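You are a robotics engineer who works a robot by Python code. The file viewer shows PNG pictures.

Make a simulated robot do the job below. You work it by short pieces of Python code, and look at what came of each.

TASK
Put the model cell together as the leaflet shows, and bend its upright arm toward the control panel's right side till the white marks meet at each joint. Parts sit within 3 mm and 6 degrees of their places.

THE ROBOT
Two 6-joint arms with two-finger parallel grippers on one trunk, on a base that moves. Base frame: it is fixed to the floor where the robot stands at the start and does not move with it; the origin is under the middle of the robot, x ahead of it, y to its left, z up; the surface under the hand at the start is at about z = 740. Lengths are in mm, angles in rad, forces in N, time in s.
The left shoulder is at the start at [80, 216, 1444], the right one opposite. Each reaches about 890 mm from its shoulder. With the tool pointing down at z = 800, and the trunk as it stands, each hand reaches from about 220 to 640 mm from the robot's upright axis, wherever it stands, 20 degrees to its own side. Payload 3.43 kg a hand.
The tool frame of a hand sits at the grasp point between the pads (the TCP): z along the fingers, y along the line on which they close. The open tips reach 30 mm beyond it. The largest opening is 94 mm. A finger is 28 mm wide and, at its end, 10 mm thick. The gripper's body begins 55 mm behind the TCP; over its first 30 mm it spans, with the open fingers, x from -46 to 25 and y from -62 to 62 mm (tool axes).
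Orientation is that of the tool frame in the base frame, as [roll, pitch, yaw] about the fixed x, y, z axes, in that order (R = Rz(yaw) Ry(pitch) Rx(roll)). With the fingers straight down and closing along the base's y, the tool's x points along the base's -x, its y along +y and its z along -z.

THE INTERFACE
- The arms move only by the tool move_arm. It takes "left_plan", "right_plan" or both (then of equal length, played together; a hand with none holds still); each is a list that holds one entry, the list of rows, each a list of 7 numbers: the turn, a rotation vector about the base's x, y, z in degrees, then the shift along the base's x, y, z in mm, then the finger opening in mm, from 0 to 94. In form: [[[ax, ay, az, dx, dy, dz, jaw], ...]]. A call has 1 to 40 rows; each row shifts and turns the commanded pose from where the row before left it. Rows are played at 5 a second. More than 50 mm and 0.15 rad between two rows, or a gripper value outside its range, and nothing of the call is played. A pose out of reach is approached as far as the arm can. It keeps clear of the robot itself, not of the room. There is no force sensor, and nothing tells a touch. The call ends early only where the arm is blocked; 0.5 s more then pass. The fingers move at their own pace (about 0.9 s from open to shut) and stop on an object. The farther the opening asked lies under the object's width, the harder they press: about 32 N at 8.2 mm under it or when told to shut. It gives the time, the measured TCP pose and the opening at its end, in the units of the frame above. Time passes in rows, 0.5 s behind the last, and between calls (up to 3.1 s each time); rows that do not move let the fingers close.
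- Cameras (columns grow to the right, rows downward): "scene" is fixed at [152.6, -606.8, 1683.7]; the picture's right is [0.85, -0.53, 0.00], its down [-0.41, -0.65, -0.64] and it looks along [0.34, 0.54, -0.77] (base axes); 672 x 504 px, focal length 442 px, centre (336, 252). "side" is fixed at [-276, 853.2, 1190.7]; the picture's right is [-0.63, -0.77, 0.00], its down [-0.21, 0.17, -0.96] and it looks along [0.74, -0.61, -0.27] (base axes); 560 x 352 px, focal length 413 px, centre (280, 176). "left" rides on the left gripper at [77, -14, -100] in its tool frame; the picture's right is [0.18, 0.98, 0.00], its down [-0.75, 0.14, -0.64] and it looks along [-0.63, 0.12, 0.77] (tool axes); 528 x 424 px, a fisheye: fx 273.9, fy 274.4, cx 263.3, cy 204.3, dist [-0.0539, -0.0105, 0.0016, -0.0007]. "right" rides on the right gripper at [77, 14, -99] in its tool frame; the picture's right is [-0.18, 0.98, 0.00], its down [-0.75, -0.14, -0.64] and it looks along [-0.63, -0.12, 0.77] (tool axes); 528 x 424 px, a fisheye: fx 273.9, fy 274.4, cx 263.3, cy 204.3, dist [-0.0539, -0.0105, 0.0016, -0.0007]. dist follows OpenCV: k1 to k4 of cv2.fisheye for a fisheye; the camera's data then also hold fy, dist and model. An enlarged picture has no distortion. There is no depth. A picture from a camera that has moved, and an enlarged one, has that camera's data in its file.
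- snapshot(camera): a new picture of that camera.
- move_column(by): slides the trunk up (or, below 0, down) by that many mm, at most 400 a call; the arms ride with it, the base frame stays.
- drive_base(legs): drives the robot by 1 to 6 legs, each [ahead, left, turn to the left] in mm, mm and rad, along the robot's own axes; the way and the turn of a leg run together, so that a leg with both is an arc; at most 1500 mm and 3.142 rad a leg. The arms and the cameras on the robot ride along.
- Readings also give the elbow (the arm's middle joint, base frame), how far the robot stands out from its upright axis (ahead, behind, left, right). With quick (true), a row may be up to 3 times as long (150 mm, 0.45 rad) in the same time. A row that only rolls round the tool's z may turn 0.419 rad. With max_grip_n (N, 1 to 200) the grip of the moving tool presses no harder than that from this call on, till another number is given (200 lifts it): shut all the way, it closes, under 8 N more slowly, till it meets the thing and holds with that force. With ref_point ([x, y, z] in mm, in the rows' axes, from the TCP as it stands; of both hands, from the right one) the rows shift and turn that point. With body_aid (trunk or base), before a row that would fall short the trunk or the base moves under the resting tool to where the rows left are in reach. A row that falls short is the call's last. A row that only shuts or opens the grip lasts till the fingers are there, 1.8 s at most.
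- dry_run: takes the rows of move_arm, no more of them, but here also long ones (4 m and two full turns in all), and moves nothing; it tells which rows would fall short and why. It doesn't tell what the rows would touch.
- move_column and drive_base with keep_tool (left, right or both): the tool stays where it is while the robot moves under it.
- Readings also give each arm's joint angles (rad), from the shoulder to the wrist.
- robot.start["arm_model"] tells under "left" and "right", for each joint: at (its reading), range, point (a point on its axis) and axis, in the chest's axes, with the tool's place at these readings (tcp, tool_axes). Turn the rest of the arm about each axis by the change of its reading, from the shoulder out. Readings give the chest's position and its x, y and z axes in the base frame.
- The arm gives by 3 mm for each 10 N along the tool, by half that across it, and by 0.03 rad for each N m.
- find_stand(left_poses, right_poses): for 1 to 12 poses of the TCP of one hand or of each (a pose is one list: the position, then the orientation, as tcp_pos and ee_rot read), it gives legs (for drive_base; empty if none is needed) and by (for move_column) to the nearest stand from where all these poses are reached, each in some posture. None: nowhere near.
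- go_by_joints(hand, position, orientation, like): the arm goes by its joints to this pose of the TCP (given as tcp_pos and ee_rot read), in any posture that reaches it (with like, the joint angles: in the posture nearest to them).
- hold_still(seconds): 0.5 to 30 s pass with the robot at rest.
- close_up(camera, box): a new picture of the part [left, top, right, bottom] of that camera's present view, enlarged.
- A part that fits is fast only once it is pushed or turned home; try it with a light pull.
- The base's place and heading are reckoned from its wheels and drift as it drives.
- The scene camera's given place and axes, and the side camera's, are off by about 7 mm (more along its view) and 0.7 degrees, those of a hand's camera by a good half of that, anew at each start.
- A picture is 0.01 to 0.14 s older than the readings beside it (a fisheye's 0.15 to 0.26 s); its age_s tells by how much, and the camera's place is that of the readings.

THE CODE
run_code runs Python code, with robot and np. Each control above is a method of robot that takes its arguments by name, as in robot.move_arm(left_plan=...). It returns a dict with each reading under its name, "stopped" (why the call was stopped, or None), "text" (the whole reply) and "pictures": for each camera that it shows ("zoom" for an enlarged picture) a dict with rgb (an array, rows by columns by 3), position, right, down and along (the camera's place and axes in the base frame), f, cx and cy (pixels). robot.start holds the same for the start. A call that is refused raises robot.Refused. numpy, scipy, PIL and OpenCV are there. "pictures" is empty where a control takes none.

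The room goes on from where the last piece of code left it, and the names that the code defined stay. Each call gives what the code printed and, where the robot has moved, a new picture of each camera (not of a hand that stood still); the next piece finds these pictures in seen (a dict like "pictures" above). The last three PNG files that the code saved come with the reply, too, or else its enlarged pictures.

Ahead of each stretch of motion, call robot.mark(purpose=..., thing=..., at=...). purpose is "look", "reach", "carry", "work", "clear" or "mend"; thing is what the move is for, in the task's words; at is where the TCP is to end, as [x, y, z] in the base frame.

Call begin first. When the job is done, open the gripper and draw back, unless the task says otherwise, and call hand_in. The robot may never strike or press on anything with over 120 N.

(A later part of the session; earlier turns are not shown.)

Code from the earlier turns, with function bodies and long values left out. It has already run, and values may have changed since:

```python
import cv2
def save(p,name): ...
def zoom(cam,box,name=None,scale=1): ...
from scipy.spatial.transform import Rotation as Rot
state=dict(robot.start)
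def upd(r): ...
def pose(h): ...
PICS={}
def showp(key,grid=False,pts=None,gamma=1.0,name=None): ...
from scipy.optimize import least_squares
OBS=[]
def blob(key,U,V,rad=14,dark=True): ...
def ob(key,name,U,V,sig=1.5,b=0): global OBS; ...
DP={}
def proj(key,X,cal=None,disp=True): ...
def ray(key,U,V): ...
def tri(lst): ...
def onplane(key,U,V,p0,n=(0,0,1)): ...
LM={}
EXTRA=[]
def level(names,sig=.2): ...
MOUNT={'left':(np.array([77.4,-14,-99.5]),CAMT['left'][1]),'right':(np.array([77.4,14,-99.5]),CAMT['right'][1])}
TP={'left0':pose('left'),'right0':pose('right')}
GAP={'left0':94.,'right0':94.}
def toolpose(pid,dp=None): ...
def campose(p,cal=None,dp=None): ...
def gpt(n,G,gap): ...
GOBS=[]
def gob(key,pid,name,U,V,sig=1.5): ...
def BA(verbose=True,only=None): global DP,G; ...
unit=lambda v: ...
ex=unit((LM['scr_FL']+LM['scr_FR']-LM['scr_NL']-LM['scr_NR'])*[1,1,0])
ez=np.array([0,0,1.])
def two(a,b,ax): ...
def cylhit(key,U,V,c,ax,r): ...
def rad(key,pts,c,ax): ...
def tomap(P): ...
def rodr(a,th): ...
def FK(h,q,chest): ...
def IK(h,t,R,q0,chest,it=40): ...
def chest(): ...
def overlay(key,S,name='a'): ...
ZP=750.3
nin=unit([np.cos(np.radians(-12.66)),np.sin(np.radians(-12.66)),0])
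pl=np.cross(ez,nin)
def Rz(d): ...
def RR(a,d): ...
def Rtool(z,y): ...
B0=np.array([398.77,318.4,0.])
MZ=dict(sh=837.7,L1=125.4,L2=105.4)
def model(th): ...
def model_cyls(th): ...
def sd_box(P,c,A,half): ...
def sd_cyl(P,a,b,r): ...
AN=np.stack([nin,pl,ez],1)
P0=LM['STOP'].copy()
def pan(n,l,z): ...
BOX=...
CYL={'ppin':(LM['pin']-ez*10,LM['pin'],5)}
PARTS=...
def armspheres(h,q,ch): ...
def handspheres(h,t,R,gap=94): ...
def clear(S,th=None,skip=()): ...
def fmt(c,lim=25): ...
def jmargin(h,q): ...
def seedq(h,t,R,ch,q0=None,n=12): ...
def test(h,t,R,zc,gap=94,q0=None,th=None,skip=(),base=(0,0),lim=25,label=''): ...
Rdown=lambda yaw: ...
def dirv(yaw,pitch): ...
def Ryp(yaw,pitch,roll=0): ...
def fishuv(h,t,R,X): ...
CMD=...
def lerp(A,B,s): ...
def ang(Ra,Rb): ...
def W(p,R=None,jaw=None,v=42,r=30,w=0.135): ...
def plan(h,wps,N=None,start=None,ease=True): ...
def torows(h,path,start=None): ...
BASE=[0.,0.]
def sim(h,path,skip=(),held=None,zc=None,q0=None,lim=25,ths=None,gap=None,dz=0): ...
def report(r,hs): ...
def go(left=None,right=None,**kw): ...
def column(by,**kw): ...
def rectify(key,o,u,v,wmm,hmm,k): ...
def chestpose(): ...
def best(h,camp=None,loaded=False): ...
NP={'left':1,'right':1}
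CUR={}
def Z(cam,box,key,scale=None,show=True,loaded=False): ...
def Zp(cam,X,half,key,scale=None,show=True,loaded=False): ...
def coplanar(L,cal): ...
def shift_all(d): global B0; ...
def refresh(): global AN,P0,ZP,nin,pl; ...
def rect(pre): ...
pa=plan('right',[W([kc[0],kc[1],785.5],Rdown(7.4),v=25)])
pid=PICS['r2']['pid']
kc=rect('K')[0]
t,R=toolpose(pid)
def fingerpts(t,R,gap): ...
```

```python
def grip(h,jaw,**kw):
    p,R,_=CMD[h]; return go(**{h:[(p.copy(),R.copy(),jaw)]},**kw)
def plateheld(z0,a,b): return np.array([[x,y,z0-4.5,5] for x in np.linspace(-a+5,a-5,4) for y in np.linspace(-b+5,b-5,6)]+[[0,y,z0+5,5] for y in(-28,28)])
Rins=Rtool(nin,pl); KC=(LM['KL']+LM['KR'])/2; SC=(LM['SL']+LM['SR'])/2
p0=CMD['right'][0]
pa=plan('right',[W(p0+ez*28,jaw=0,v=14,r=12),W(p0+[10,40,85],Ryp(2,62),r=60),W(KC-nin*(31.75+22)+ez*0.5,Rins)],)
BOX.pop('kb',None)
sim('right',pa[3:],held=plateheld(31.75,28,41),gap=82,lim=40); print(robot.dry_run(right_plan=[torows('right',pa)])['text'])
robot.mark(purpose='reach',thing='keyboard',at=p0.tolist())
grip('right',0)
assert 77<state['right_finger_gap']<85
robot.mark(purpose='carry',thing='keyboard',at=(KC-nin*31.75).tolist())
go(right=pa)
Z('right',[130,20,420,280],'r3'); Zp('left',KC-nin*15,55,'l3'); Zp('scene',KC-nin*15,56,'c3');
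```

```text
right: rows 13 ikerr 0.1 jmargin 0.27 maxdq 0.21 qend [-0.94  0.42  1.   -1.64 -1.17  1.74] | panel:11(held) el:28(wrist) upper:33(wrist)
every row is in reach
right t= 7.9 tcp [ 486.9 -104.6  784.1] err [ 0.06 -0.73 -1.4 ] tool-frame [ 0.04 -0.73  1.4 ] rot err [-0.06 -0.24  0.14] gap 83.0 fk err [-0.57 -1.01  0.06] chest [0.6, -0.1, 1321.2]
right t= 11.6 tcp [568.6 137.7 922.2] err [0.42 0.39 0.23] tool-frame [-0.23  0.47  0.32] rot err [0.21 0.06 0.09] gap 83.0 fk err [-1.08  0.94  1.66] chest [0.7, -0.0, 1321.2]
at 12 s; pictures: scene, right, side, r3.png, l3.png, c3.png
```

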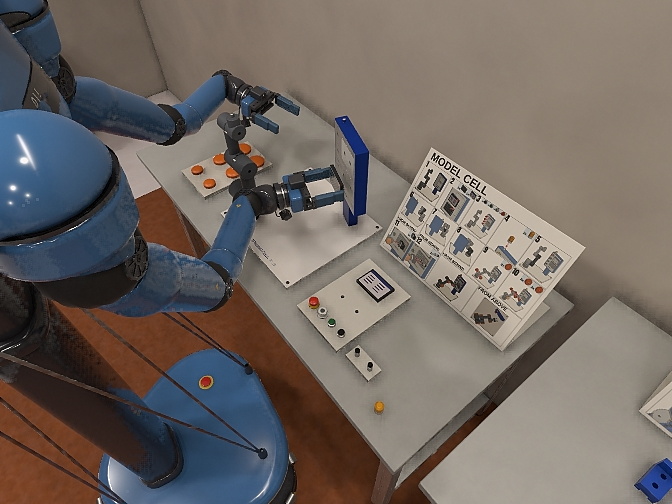

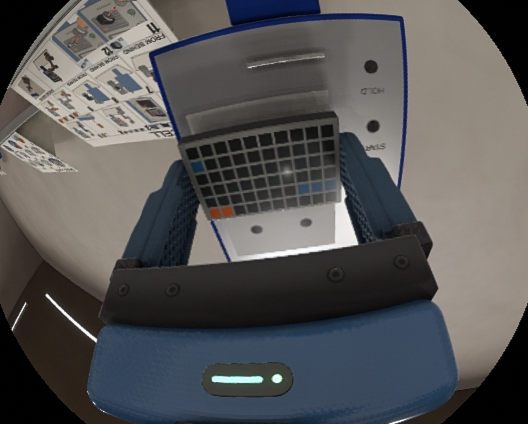

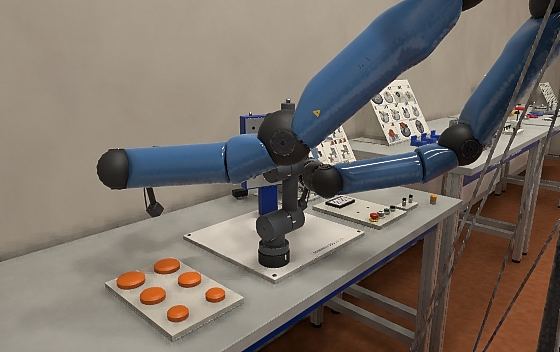

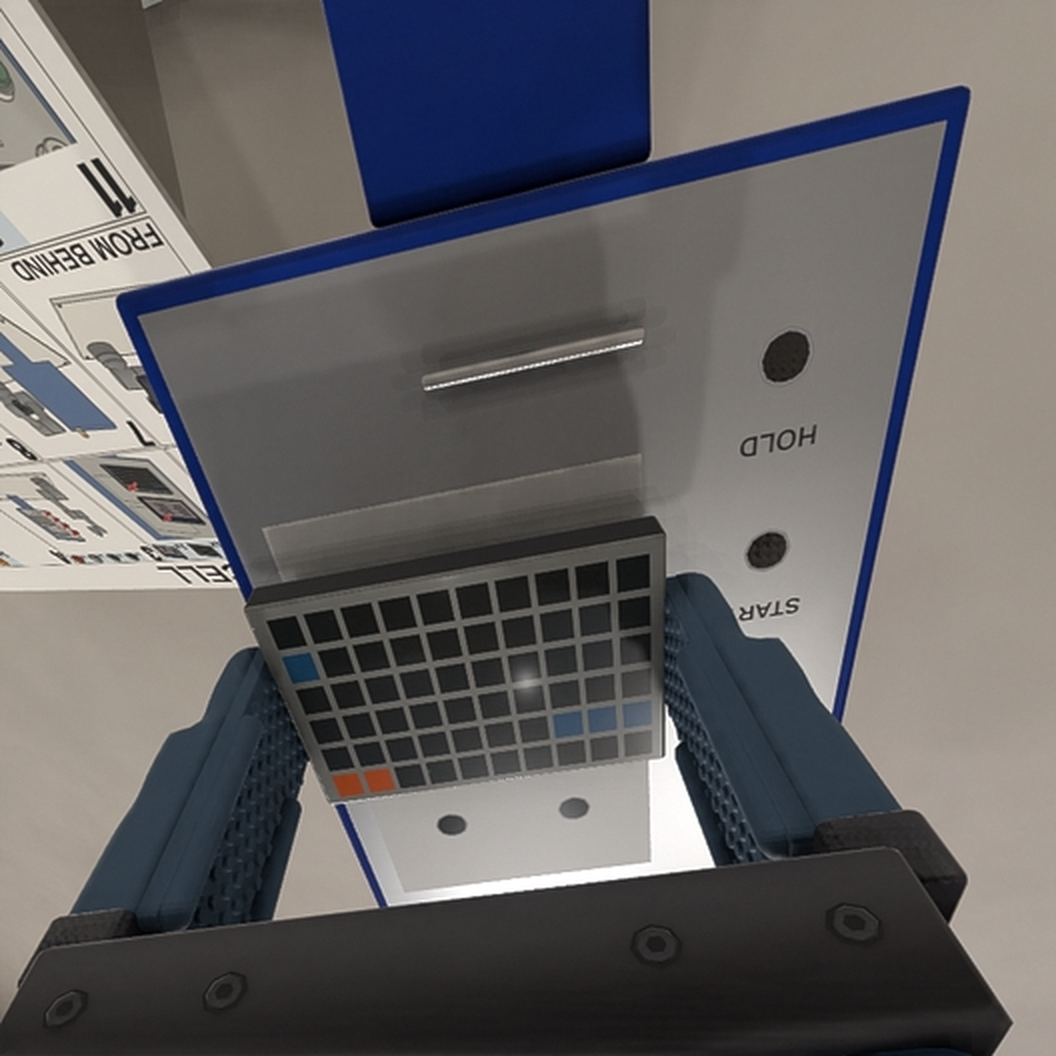

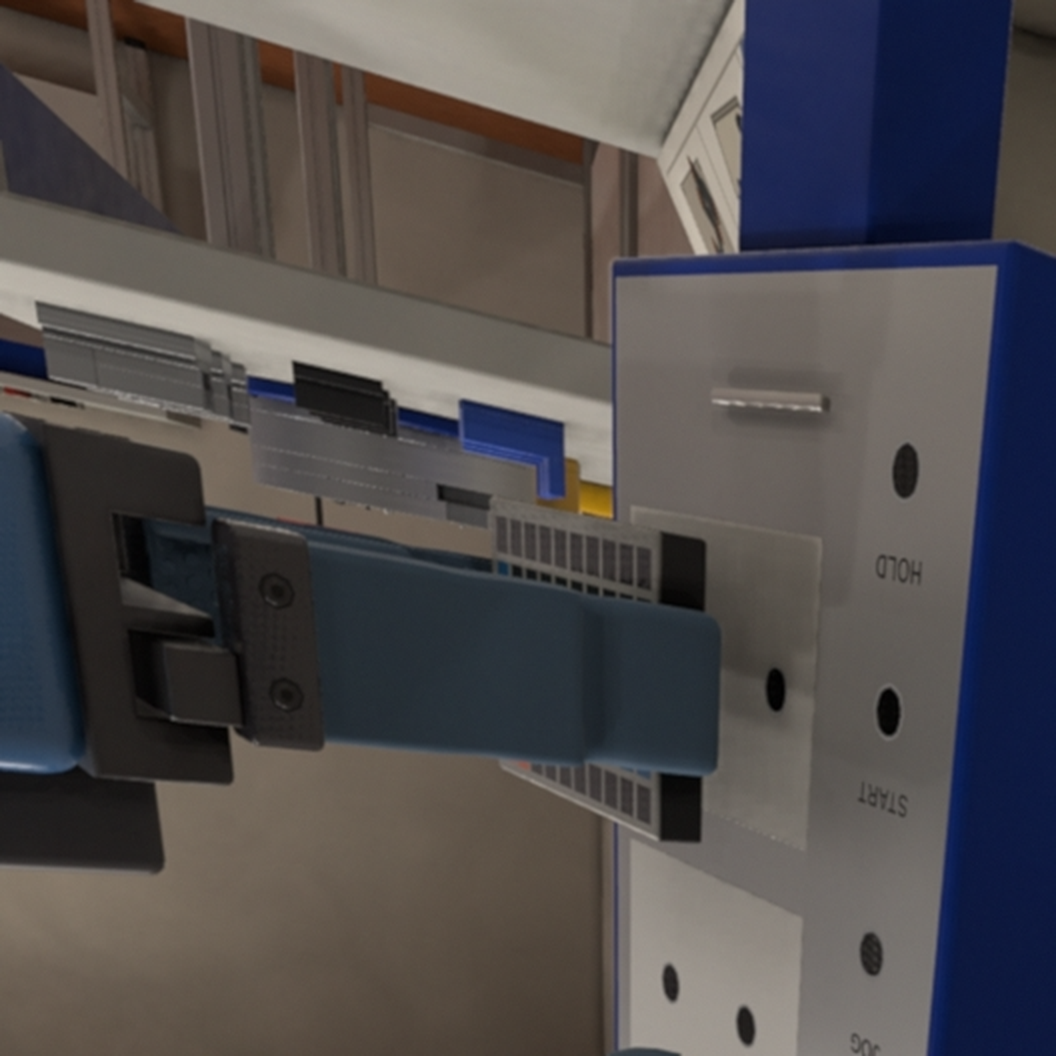

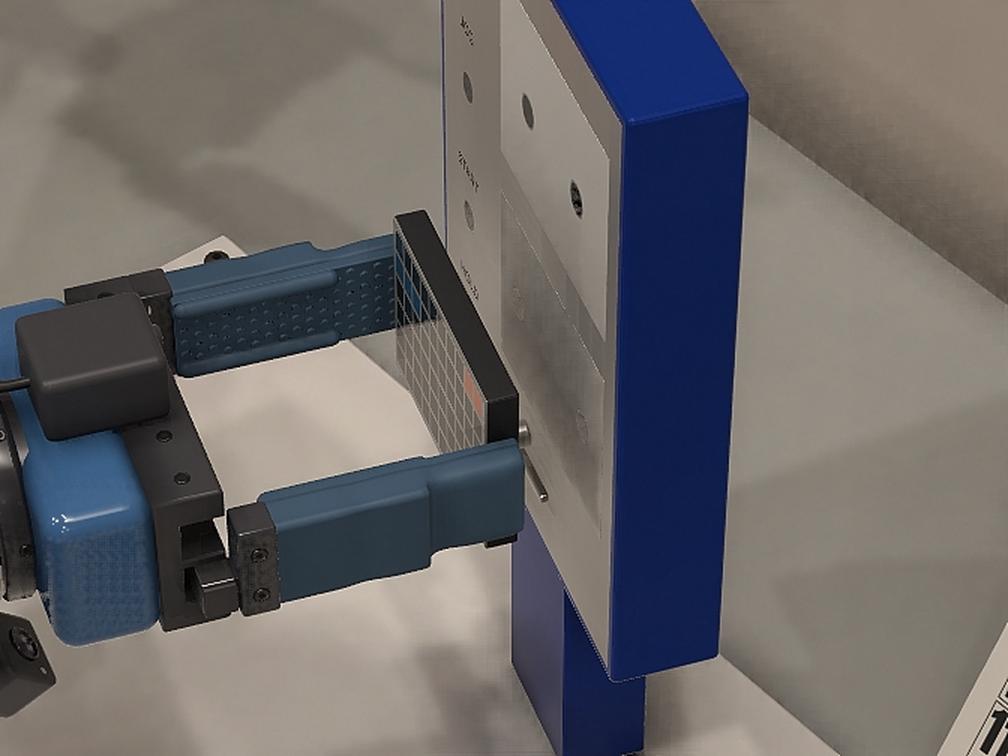

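```python
for n,q in dict(HOLD=(786,356),START=(767,550),SL=(573,808),SR=(452,825)).items(): ob('r3',n,*q,sig=1.2,b=34 if n in('HOLD','START') else 22)
for n,q in dict(HOLD=(905,470),START=(889,712),JOG=(871,954),KL=(776,690),SL=(746,1026),SR=(671,983)).items(): ob('l3',n,*q,sig=1.5)
ob('r3','FP_BL',947,120,2); ob('r3','FP_BR',136,313,2); ob('l3','FP_BL',997,265,2); ob('l3','FP_BR',616,277,2); ob('s_panel','FP_BL',261,652,2)
for k,d in dict(r3=dict(NR=(246,605),NL=(665,532),FR=(330,803),FL=(663,757)),l3=dict(NL=(661,531),FL=(660,840),NR=(489,497),FR=(498,765)),c3=dict(FL=(395,216),FR=(487,402))).items():
    for n,q in d.items(): ob(k,'Kh_'+n,*q,sig=2.5)
for n,q in zip(('b-','a-','a+','b+'),((66,1008),(225,991),(656,944),(855,922))): gob('r3',PICS['r3']['pid'],n,*q,sig=2.5)
BA(only=['STOP','KL','KR','SL','SR']); refresh(); KC=(LM['KL']+LM['KR'])/2; SC=(LM['SL']+LM['SR'])/2
for n in('NL','NR','FL','FR'): print(n,(LM['Kh_'+n]-KC)@AN)
c=np.mean([LM['Kh_'+n] for n in('NL','NR','FL','FR')],0); t,R=toolpose(PICS['r3']['pid']); print('centre',(c-KC)@AN,'in tool',R.T@(c-t),'tool-cmd',t-CMD['right'][0],'tool rot vs panel',np.degrees(Rot.from_matrix(R@Rtool(nin,pl).T).as_rotvec())@AN)
```

```text
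rms 0.38783139190847804 G [ 24.35  21.5   39.15 -64.32  13.54   0.54  29.59  25.74   6.47 -89.11]
scene [5.45 1.18 0.52] [ 0.04 -1.08 -0.24] sd [1.47 1.19 1.24] [0.06 0.08 0.05]
side [1.38 0.47 0.18] [ 0.32  0.04 -0.03] sd [1.39 1.23 1.34] [0.06 0.07 0.06]
left [-2.33 -5.9   6.84] [ 0.11 -0.11  0.03] sd [0.17 0.37 0.39] [0.08 0.07 0.07]
right [-0.68 -0.81 -3.32] [-0.12  0.1  -0.02] sd [0.17 0.4  0.39] [0.1  0.1  0.07]
left0 [ 0.02 -0.08 -0.11] [-0.03 -0.01 -0.02]
left1 [ 0.14  0.07 -0.34] [0.03 0.03 0.02]
left2 [0.06 0.15 0.18] [-0.02 -0.02  0.02]
right0 [-0.22  0.16  0.3 ] [0.01 0.06 0.02]
right1 [-0.23 -0.18 -0.13] [-0.01  0.01 -0.01]
right2 [ 0.35  0.32 -0.01] [ 0.07 -0.07  0.01]
right3 [-0.13 -0.44  0.11] [ 0.01 -0.   -0.02]
KL [627.09 153.19 921.2 ] [0.32 0.39 0.42]
KR [614.93  98.56 921.15] [0.36 0.53 0.45]
SL [625.36 145.48 996.07] [0.32 0.36 0.45]
SR [616.68 106.4  996.08] [0.34 0.37 0.45]
STOP [ 636.83  197.04 1017.05] [0.31 0.31 0.44]
panel yaw -12.532044881905765 P0 [ 636.83  197.04 1017.05] ZP 752.791439529971
NL [-32.34  41.77 -25.07]
NR [-33.12 -40.46 -25.67]
FL [-32.12  41.57  30.3 ]
FR [-33.   -41.03  29.42]
centre [-32.65   0.47   2.24] in tool [-0.83  0.27 21.61] tool-cmd [-0.09  0.54  0.66] tool rot vs panel [ 0.17  0.08 -0.03]
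at 12 s; pictures: none, as the robot has not moved
```

```python
def about(p,R,c,Rd,d=0): return c+Rd@(p-c)+d, Rd@R
p,R,_=CMD['right']; Rd=RR(nin,-0.35)@Rz(0.35)
p1,R1=about(p,R,c,Rd,-pl*0.45-ez*2.2)
pa=plan('right',[W(p1+nin*9,R1,v=8,r=2),W(p1+nin*19.5,v=4)])
robot.mark(purpose='work',thing='keyboard',at=(p1+nin*23.2).tolist())
go(right=pa)
Zp('left',KC-nin*15,40,'l4'); Zp('scene',KC-nin*15,56,'c4');
```

```text
right t= 13.3 tcp [586.6 134.1 920.2] err [-0.49  1.6   0.43] tool-frame [-0.44  1.45 -0.82] rot err [ 0.02 -0.01  0.14] gap 83.0 fk err [-0.56 -0.21  2.98] chest [0.3, 0.5, 1321.6]
at 13 s; pictures: scene, right, side, l4.png, c4.png
```

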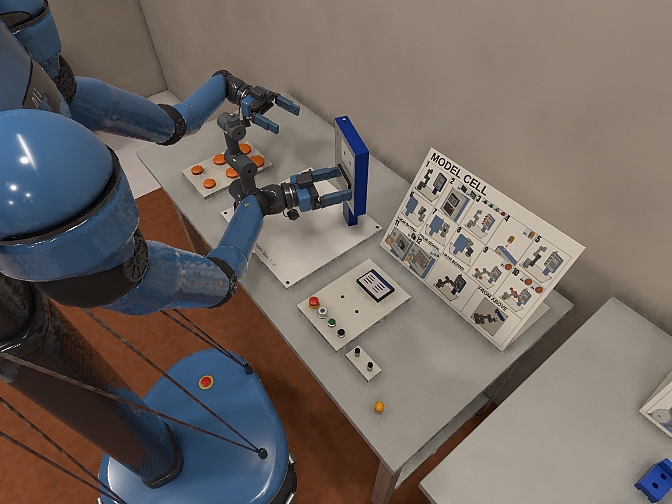

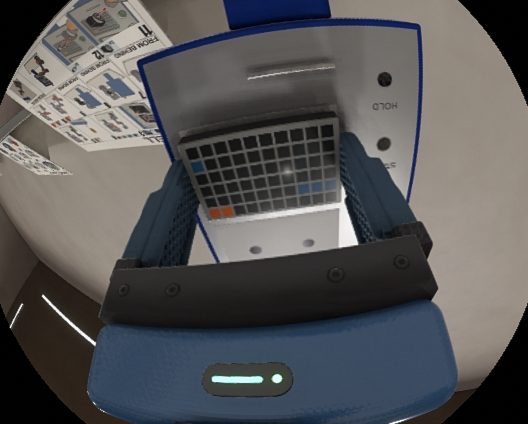

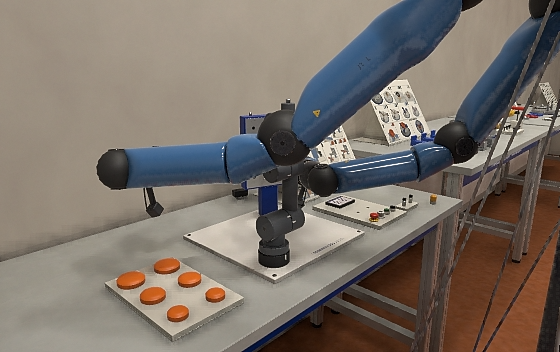

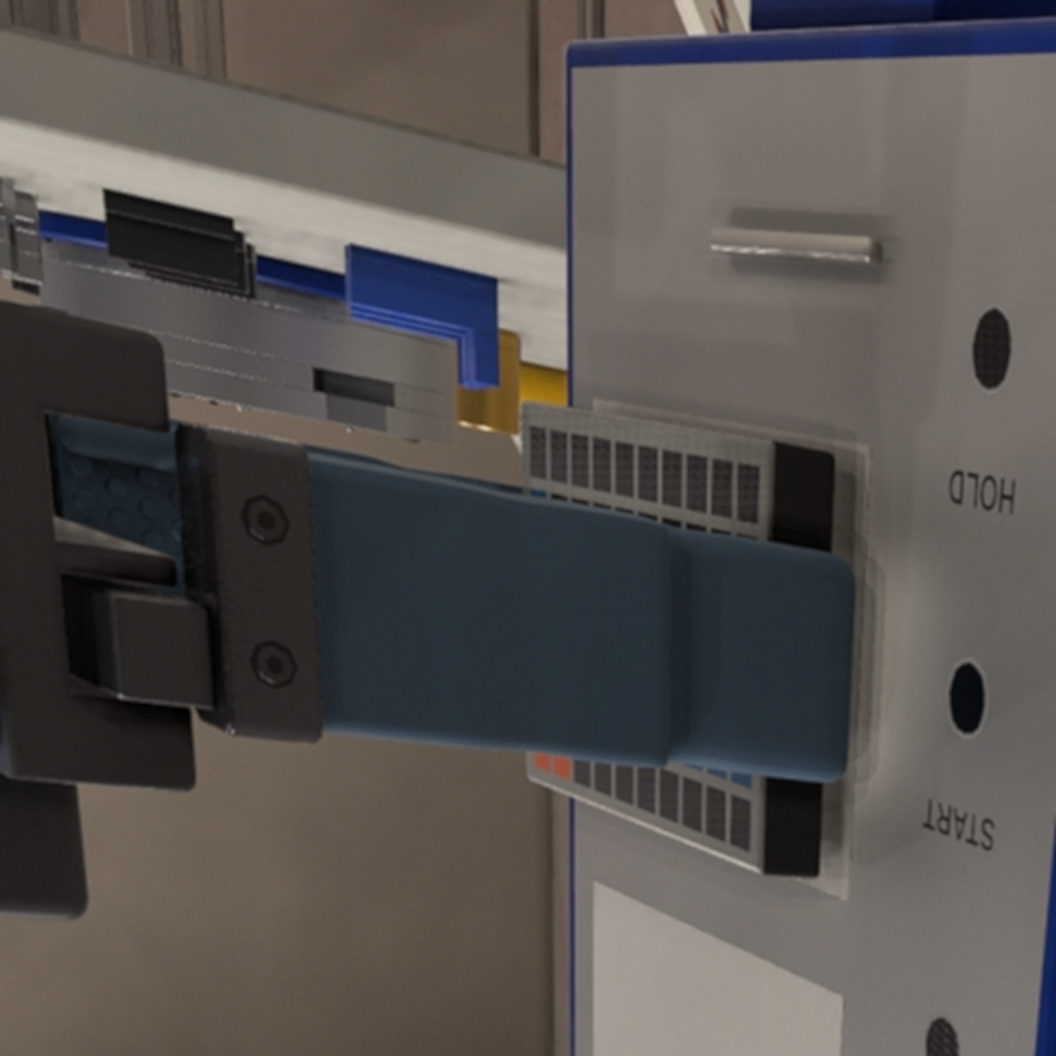

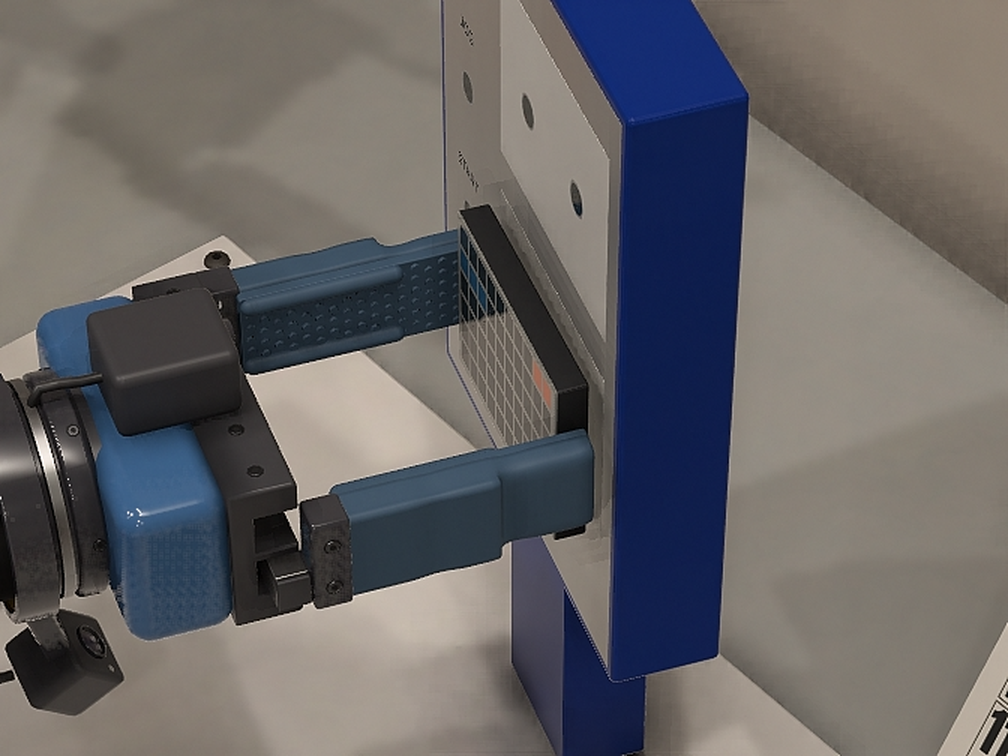

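```python
def kbgap(key,pts,l=41.3):
    for q in pts: print(key,(onplane(key,*q,KC+pl*l,pl)-KC)@AN)
kbgap('l4',[(773,441),(834,453),(764,873),(819,876)])
pa=plan('right',[W(p1+nin*28,v=3)])
go(right=pa)
Zp('left',KC-nin*15,40,'l5'); Zp('scene',KC-nin*15,56,'c5');
```

```text
l4 [-12.67  41.3  -27.95]
l4 [ -3.53  41.3  -28.1 ]
l4 [-11.92  41.3   27.4 ]
l4 [-3.02 41.3  27.23]
right t= 14.1 tcp [591.1 132.7 919.2] err [-4.29  2.04 -0.57] tool-frame [ 0.56  1.09 -4.63] rot err [-0.15 -0.21 -0.15] gap 83.0 fk err [-4.07  1.28  1.33] chest [-1.1, 1.1, 1320.8]
at 14 s; pictures: scene, right, side, l5.png, c5.png
```

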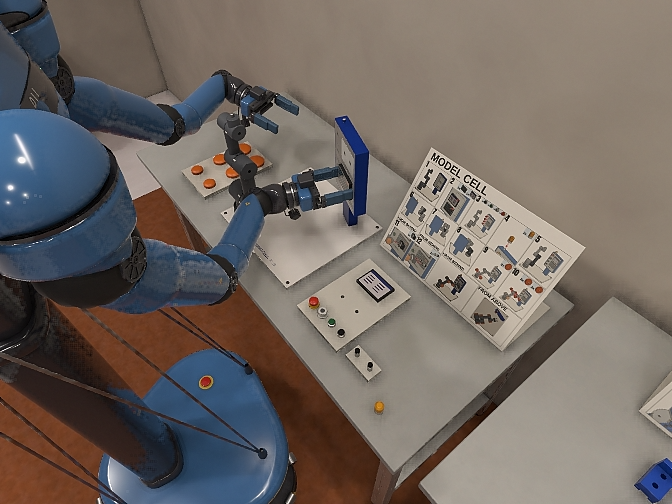

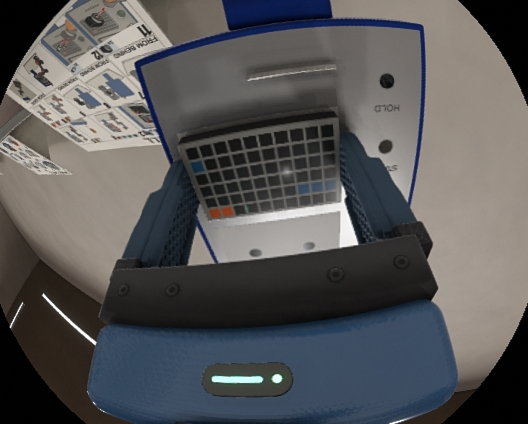

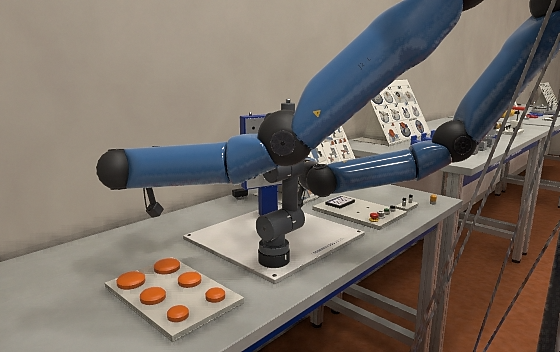

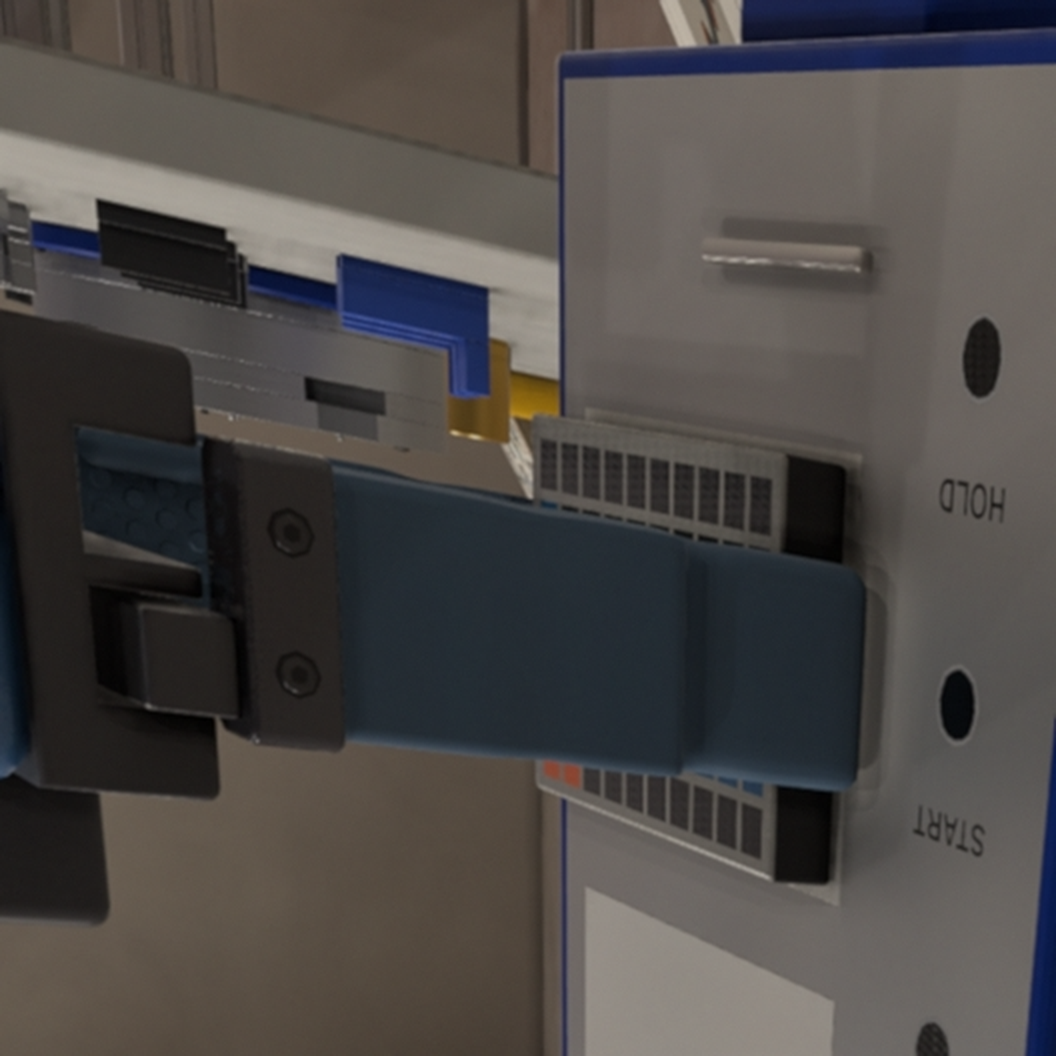

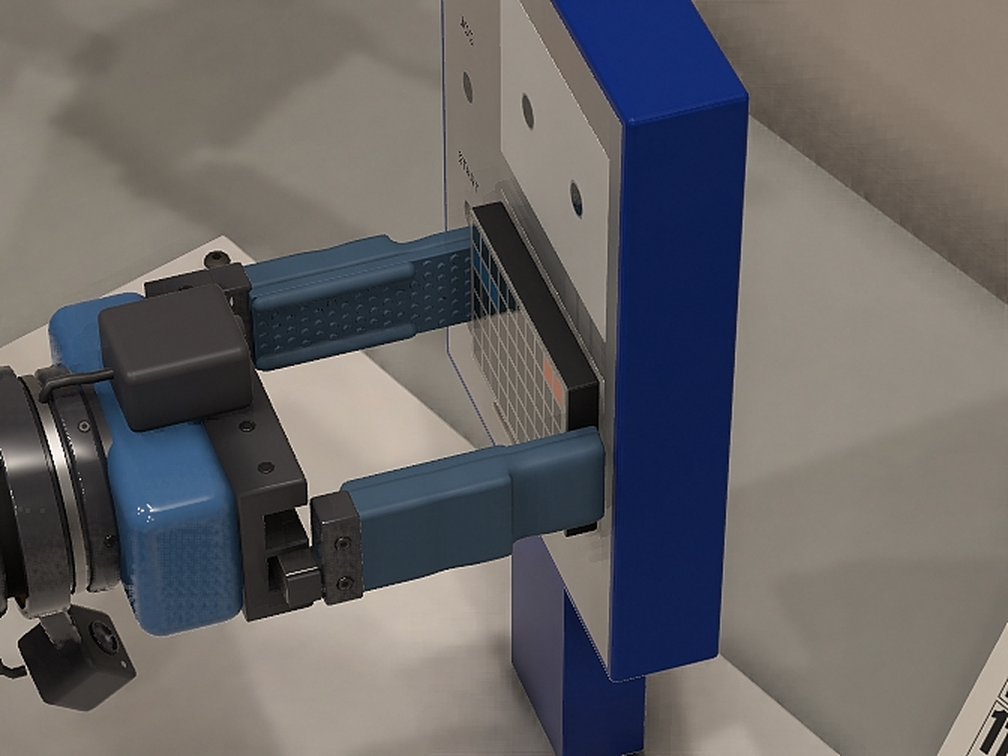

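```python
def zgap(key,pts,C,z):
    for q in pts: print(key,(onplane(key,*q,C[2]+z)-C)@AN)
zgap('c4',[(459,212),(556,392),(587,384)],KC,27.5); zgap('c5',[(470,208),(566,389),(598,381)],KC,27.5)
pa=plan('right',[W(p1+nin*21,v=4)])
go(right=pa)
Zp('scene',KC-nin*15,56,'c6');
a=PICS['c5']['rgb'].astype(float).mean(2); b=PICS['c6']['rgb'].astype(float).mean(2)
def shift(k1,k2,box):
    s=PICS[k1]['scale']; x0_,y0_,x1_,y1_=[int(v/s) for v in box]
    a=PICS[k1]['rgb'].astype(np.float32).mean(2)[y0_:y1_,x0_:x1_]; b=PICS[k2]['rgb'].astype(np.float32).mean(2)[y0_:y1_,x0_:x1_]
    M=np.eye(2,3,dtype=np.float32); cc,M=cv2.findTransformECC(a,b,M,cv2.MOTION_TRANSLATION); return M[:,2]*s
print('keyboard shift px',shift('c5','c6',(490,240,590,410)),'hand shift px',shift('c5','c6',(150,400,380,620)))
```

```text
c4 [-13.53  40.99  27.5 ]
c4 [-12.78 -40.85  27.5 ]
c4 [ -3.63 -40.56  27.5 ]
c5 [-9.97 41.65 27.5 ]
c5 [ -9.78 -40.6   27.5 ]
c5 [ -0.35 -40.39  27.5 ]
right t= 14.7 tcp [591.1 132.7 919.2] err [ 2.54  0.52 -0.57] tool-frame [0.56 1.05 2.37] rot err [-0.2  -0.22 -0.2 ] gap 82.8 fk err [ 0.46 -0.58  1.15] chest [1.1, 1.4, 1320.7]
keyboard shift px [-0.05  0.06] hand shift px [0.2  0.13]
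at 15 s; pictures: scene, side, c6.png
```

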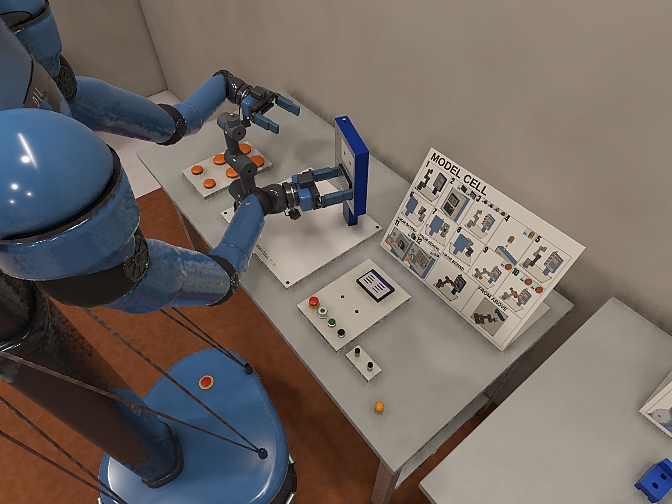

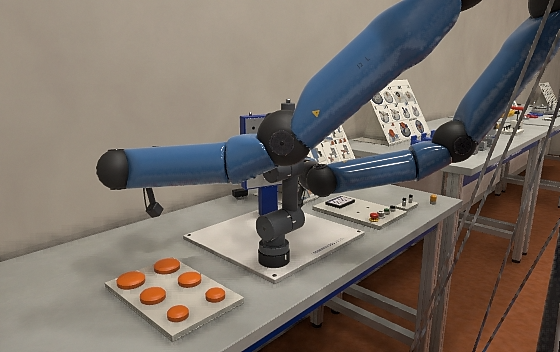

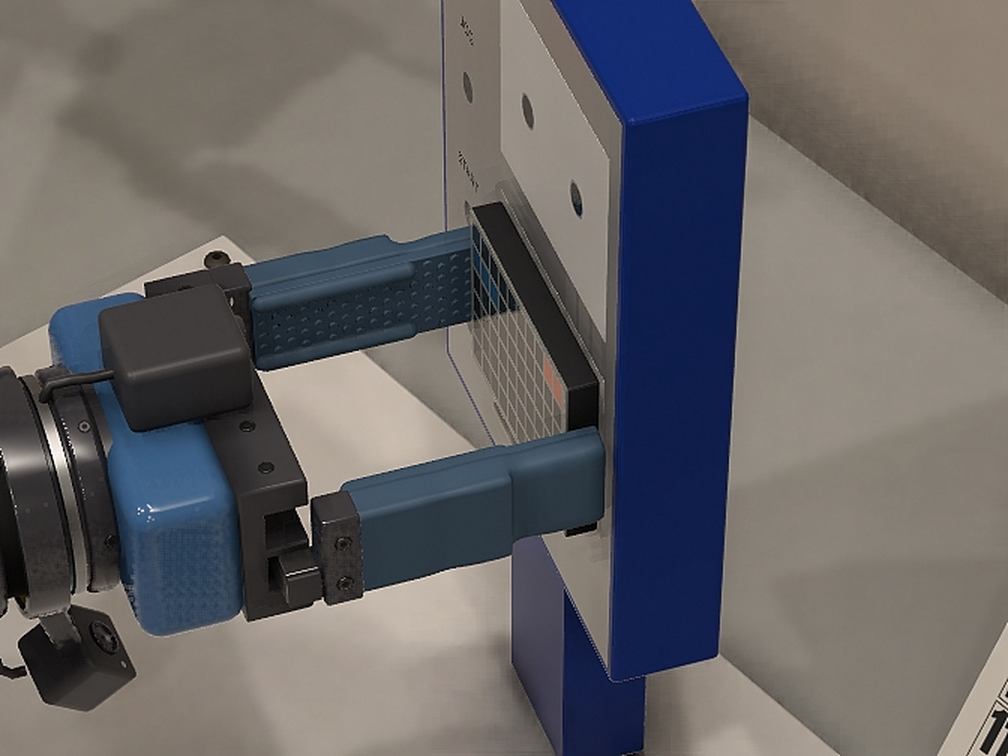

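```python
BOX['kbm']=(KC-nin*4.7,AN,np.array([4.7,41.5,27.6]))
sc=rect('S')[0]; print(rect('S'))
pg=np.array([sc[0]+.3,sc[1]+.4,785.3]); p=CMD['right'][0]
robot.mark(purpose='clear',thing='keyboard',at=(p-nin*30).tolist())
grip('right',94)
pa=plan('right',[W(p-nin*45,v=25,r=25),W([535,0,865],Ryp(2,58),r=60),W(pg+ez*45,Rdown(7.45),r=25),W(pg,v=16)])
sim('right',pa,lim=25)
robot.mark(purpose='reach',thing='screen',at=pg.tolist())
go(right=pa)
Z('right',[130,20,420,280],'r7');
```

```text
(array([571.12, -92.95, 762.41]), np.float64(82.90574859938641), np.float64(57.01281249354838), np.float64(7.604842641239774))
right t= 15.8 tcp [589.  132.8 918.7] err [ 0.44  0.62 -1.07] tool-frame [1.07 0.71 0.3 ] rot err [-0.21 -0.18 -0.2 ] gap 94.1 fk err [-0.38 -0.22  0.41] chest [0.7, 0.7, 1320.2]
right: rows 18 ikerr 0.1 jmargin 0.27 maxdq 0.19 qend [-0.25  0.44  1.19  0.   -1.63  0.12] | tray:2(finger) scr:5(finger) kbm:9(finger) table:13(finger) panel:13(finger)
right t= 19.9 tcp [571.1 -95.6 785.2] err [-0.32 -3.05 -0.1 ] tool-frame [ 0.71 -2.98  0.1 ] rot err [-0.03 -0.   -0.08] gap 94.1 fk err [-0.4  -2.37  1.  ] chest [0.5, 0.3, 1320.2]
at 20 s; pictures: scene, right, side, r7.png
```

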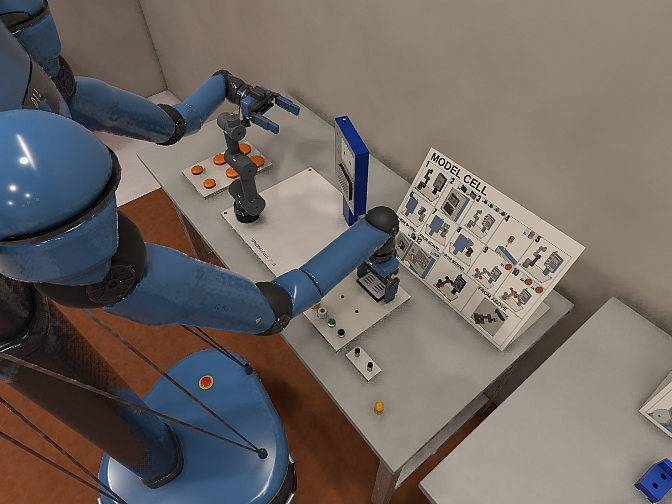

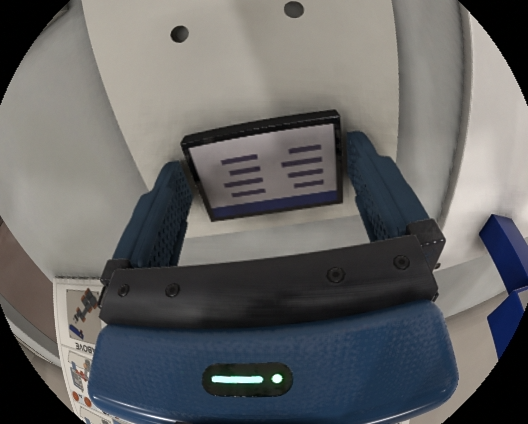

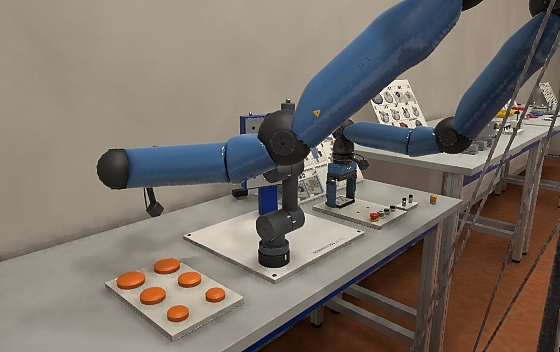

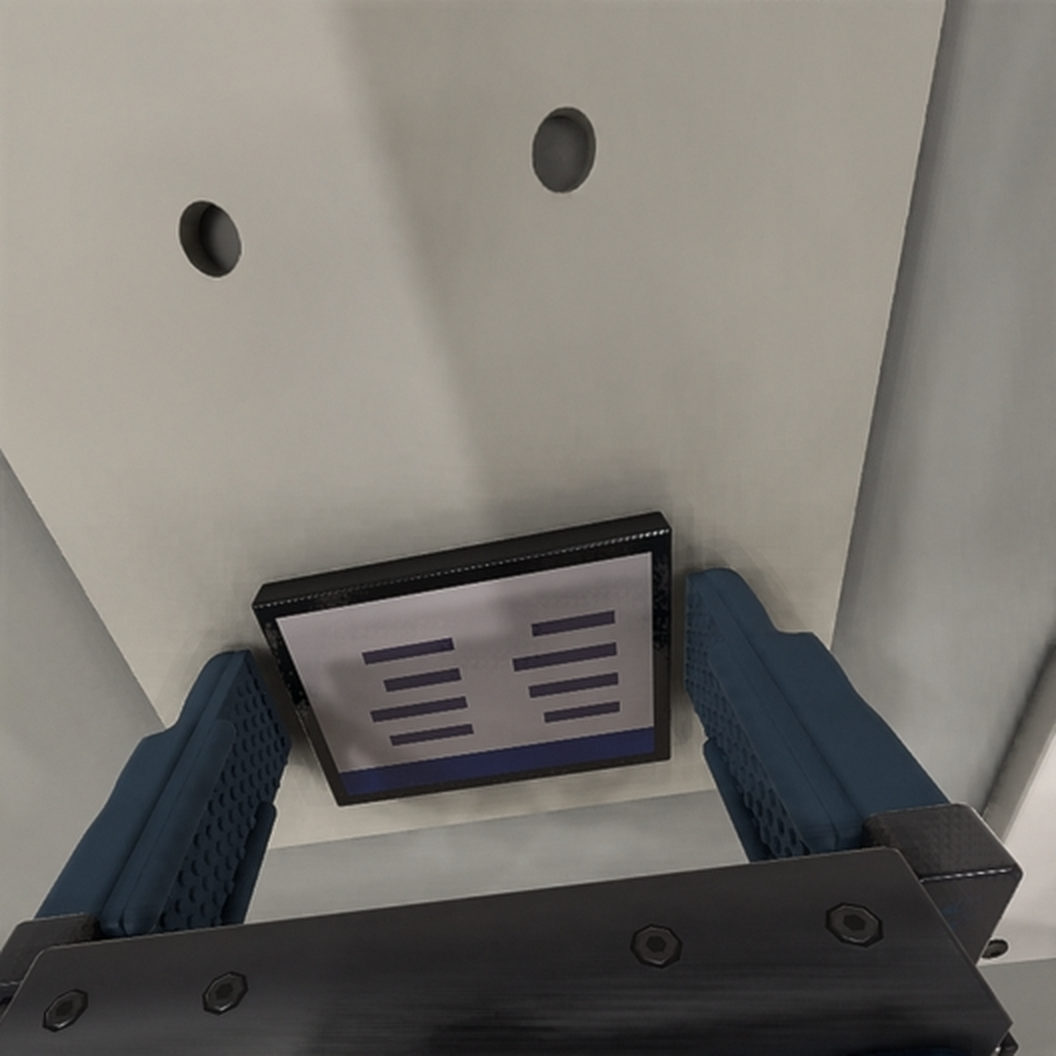

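```python
pid=PICS['r7']['pid']; print(TP[pid][0], PICS['r7']['position'])
for n,q in dict(S_NR=(251,606),S_NL=(672,527),S_FR=(338,805),S_FL=(670,758)).items(): ob('r7',n,*q,sig=2)
def resect(pid,sp=1.0,sr=0.0015):
    obs=[o for o in OBS if PICS[o[0]].get('pid')==pid and o[1] in LM]
    def f(x):
        DP[pid]=x
        return np.concatenate([(proj(o[0],LM[o[1]],disp=False)[0]-o[2:4])/o[4] for o in obs]+[x/np.array([sp]*3+[sr]*3)])
    s=least_squares(f,np.zeros(6),x_scale=[1,1,1,.003,.003,.003]); f(s.x); print('resect',pid,s.x[:3],np.degrees(s.x[3:]),'rms',np.sqrt(np.mean(s.fun[:-6]**2)).round(2)); return toolpose(pid)
t,R=resect(pid); print(t,t-CMD['right'][0],R.T@(sc-t))
```

```text
[570.83 -94.44 785.44] [491.9 -89.9 884.6]
resect right4 [-1.15 -0.15 -0.52] [ 0. -0. -0.] rms 0.35
[569.68 -94.59 784.92] [-1.73 -2.05 -0.38] [-1.62  1.45 22.51]
at 20 s; pictures: none, as the robot has not moved
```

```python
p,R,_=CMD['right']; p0=p+[1.3,1.6,0]
go(right=[(p0,R,94),(p0,R,0)])
assert 77<state['right_finger_gap']<85
BOX.pop('scr',None); Rins=Rz(0.3)@RR(nin,-0.3)@Rtool(nin,pl)
pa=plan('right',[W(p0+ez*28,jaw=0,v=14,r=12),W([540,-20,895],Ryp(2,58),r=70),W(SC-nin*(32+20)-ez*0.8,Rins)])
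sim('right',pa[3:],held=plateheld(32,28.5,41.5),gap=82,lim=40)
robot.mark(purpose='carry',thing='screen',at=(SC-nin*32).tolist())
go(right=pa)
Z('right',[130,20,420,280],'r8'); Zp('left',SC-nin*15-ez*20,55,'l8'); Zp('scene',SC-nin*15,56,'c8');
```

```text
right t= 21.3 tcp [572.1 -92.  785.1] err [-0.62 -1.05 -0.2 ] tool-frame [ 0.75 -0.96  0.2 ] rot err [-0.03 -0.06 -0.08] gap 82.5 fk err [-1.92 -2.03  0.28] chest [0.3, 0.4, 1320.2]
right: rows 13 ikerr 0.0 jmargin 0.33 maxdq 0.32 qend [-0.94  0.39  1.29 -1.52 -1.15  1.45] | kbm:4(held) panel:8(held) el:25(wrist) upper:39(wrist)
right t= 25.0 tcp [568.5 135.9 994.4] err [-1.76 -1.33 -0.87] tool-frame [ 0.88 -1.66 -1.44] rot err [ 0.07 -0.38  0.03] gap 82.5 fk err [-0.91 -0.62 -0.49] chest [0.5, 0.3, 1320.2]
at 25 s; pictures: scene, right, side, r8.png, l8.png, c8.png
```

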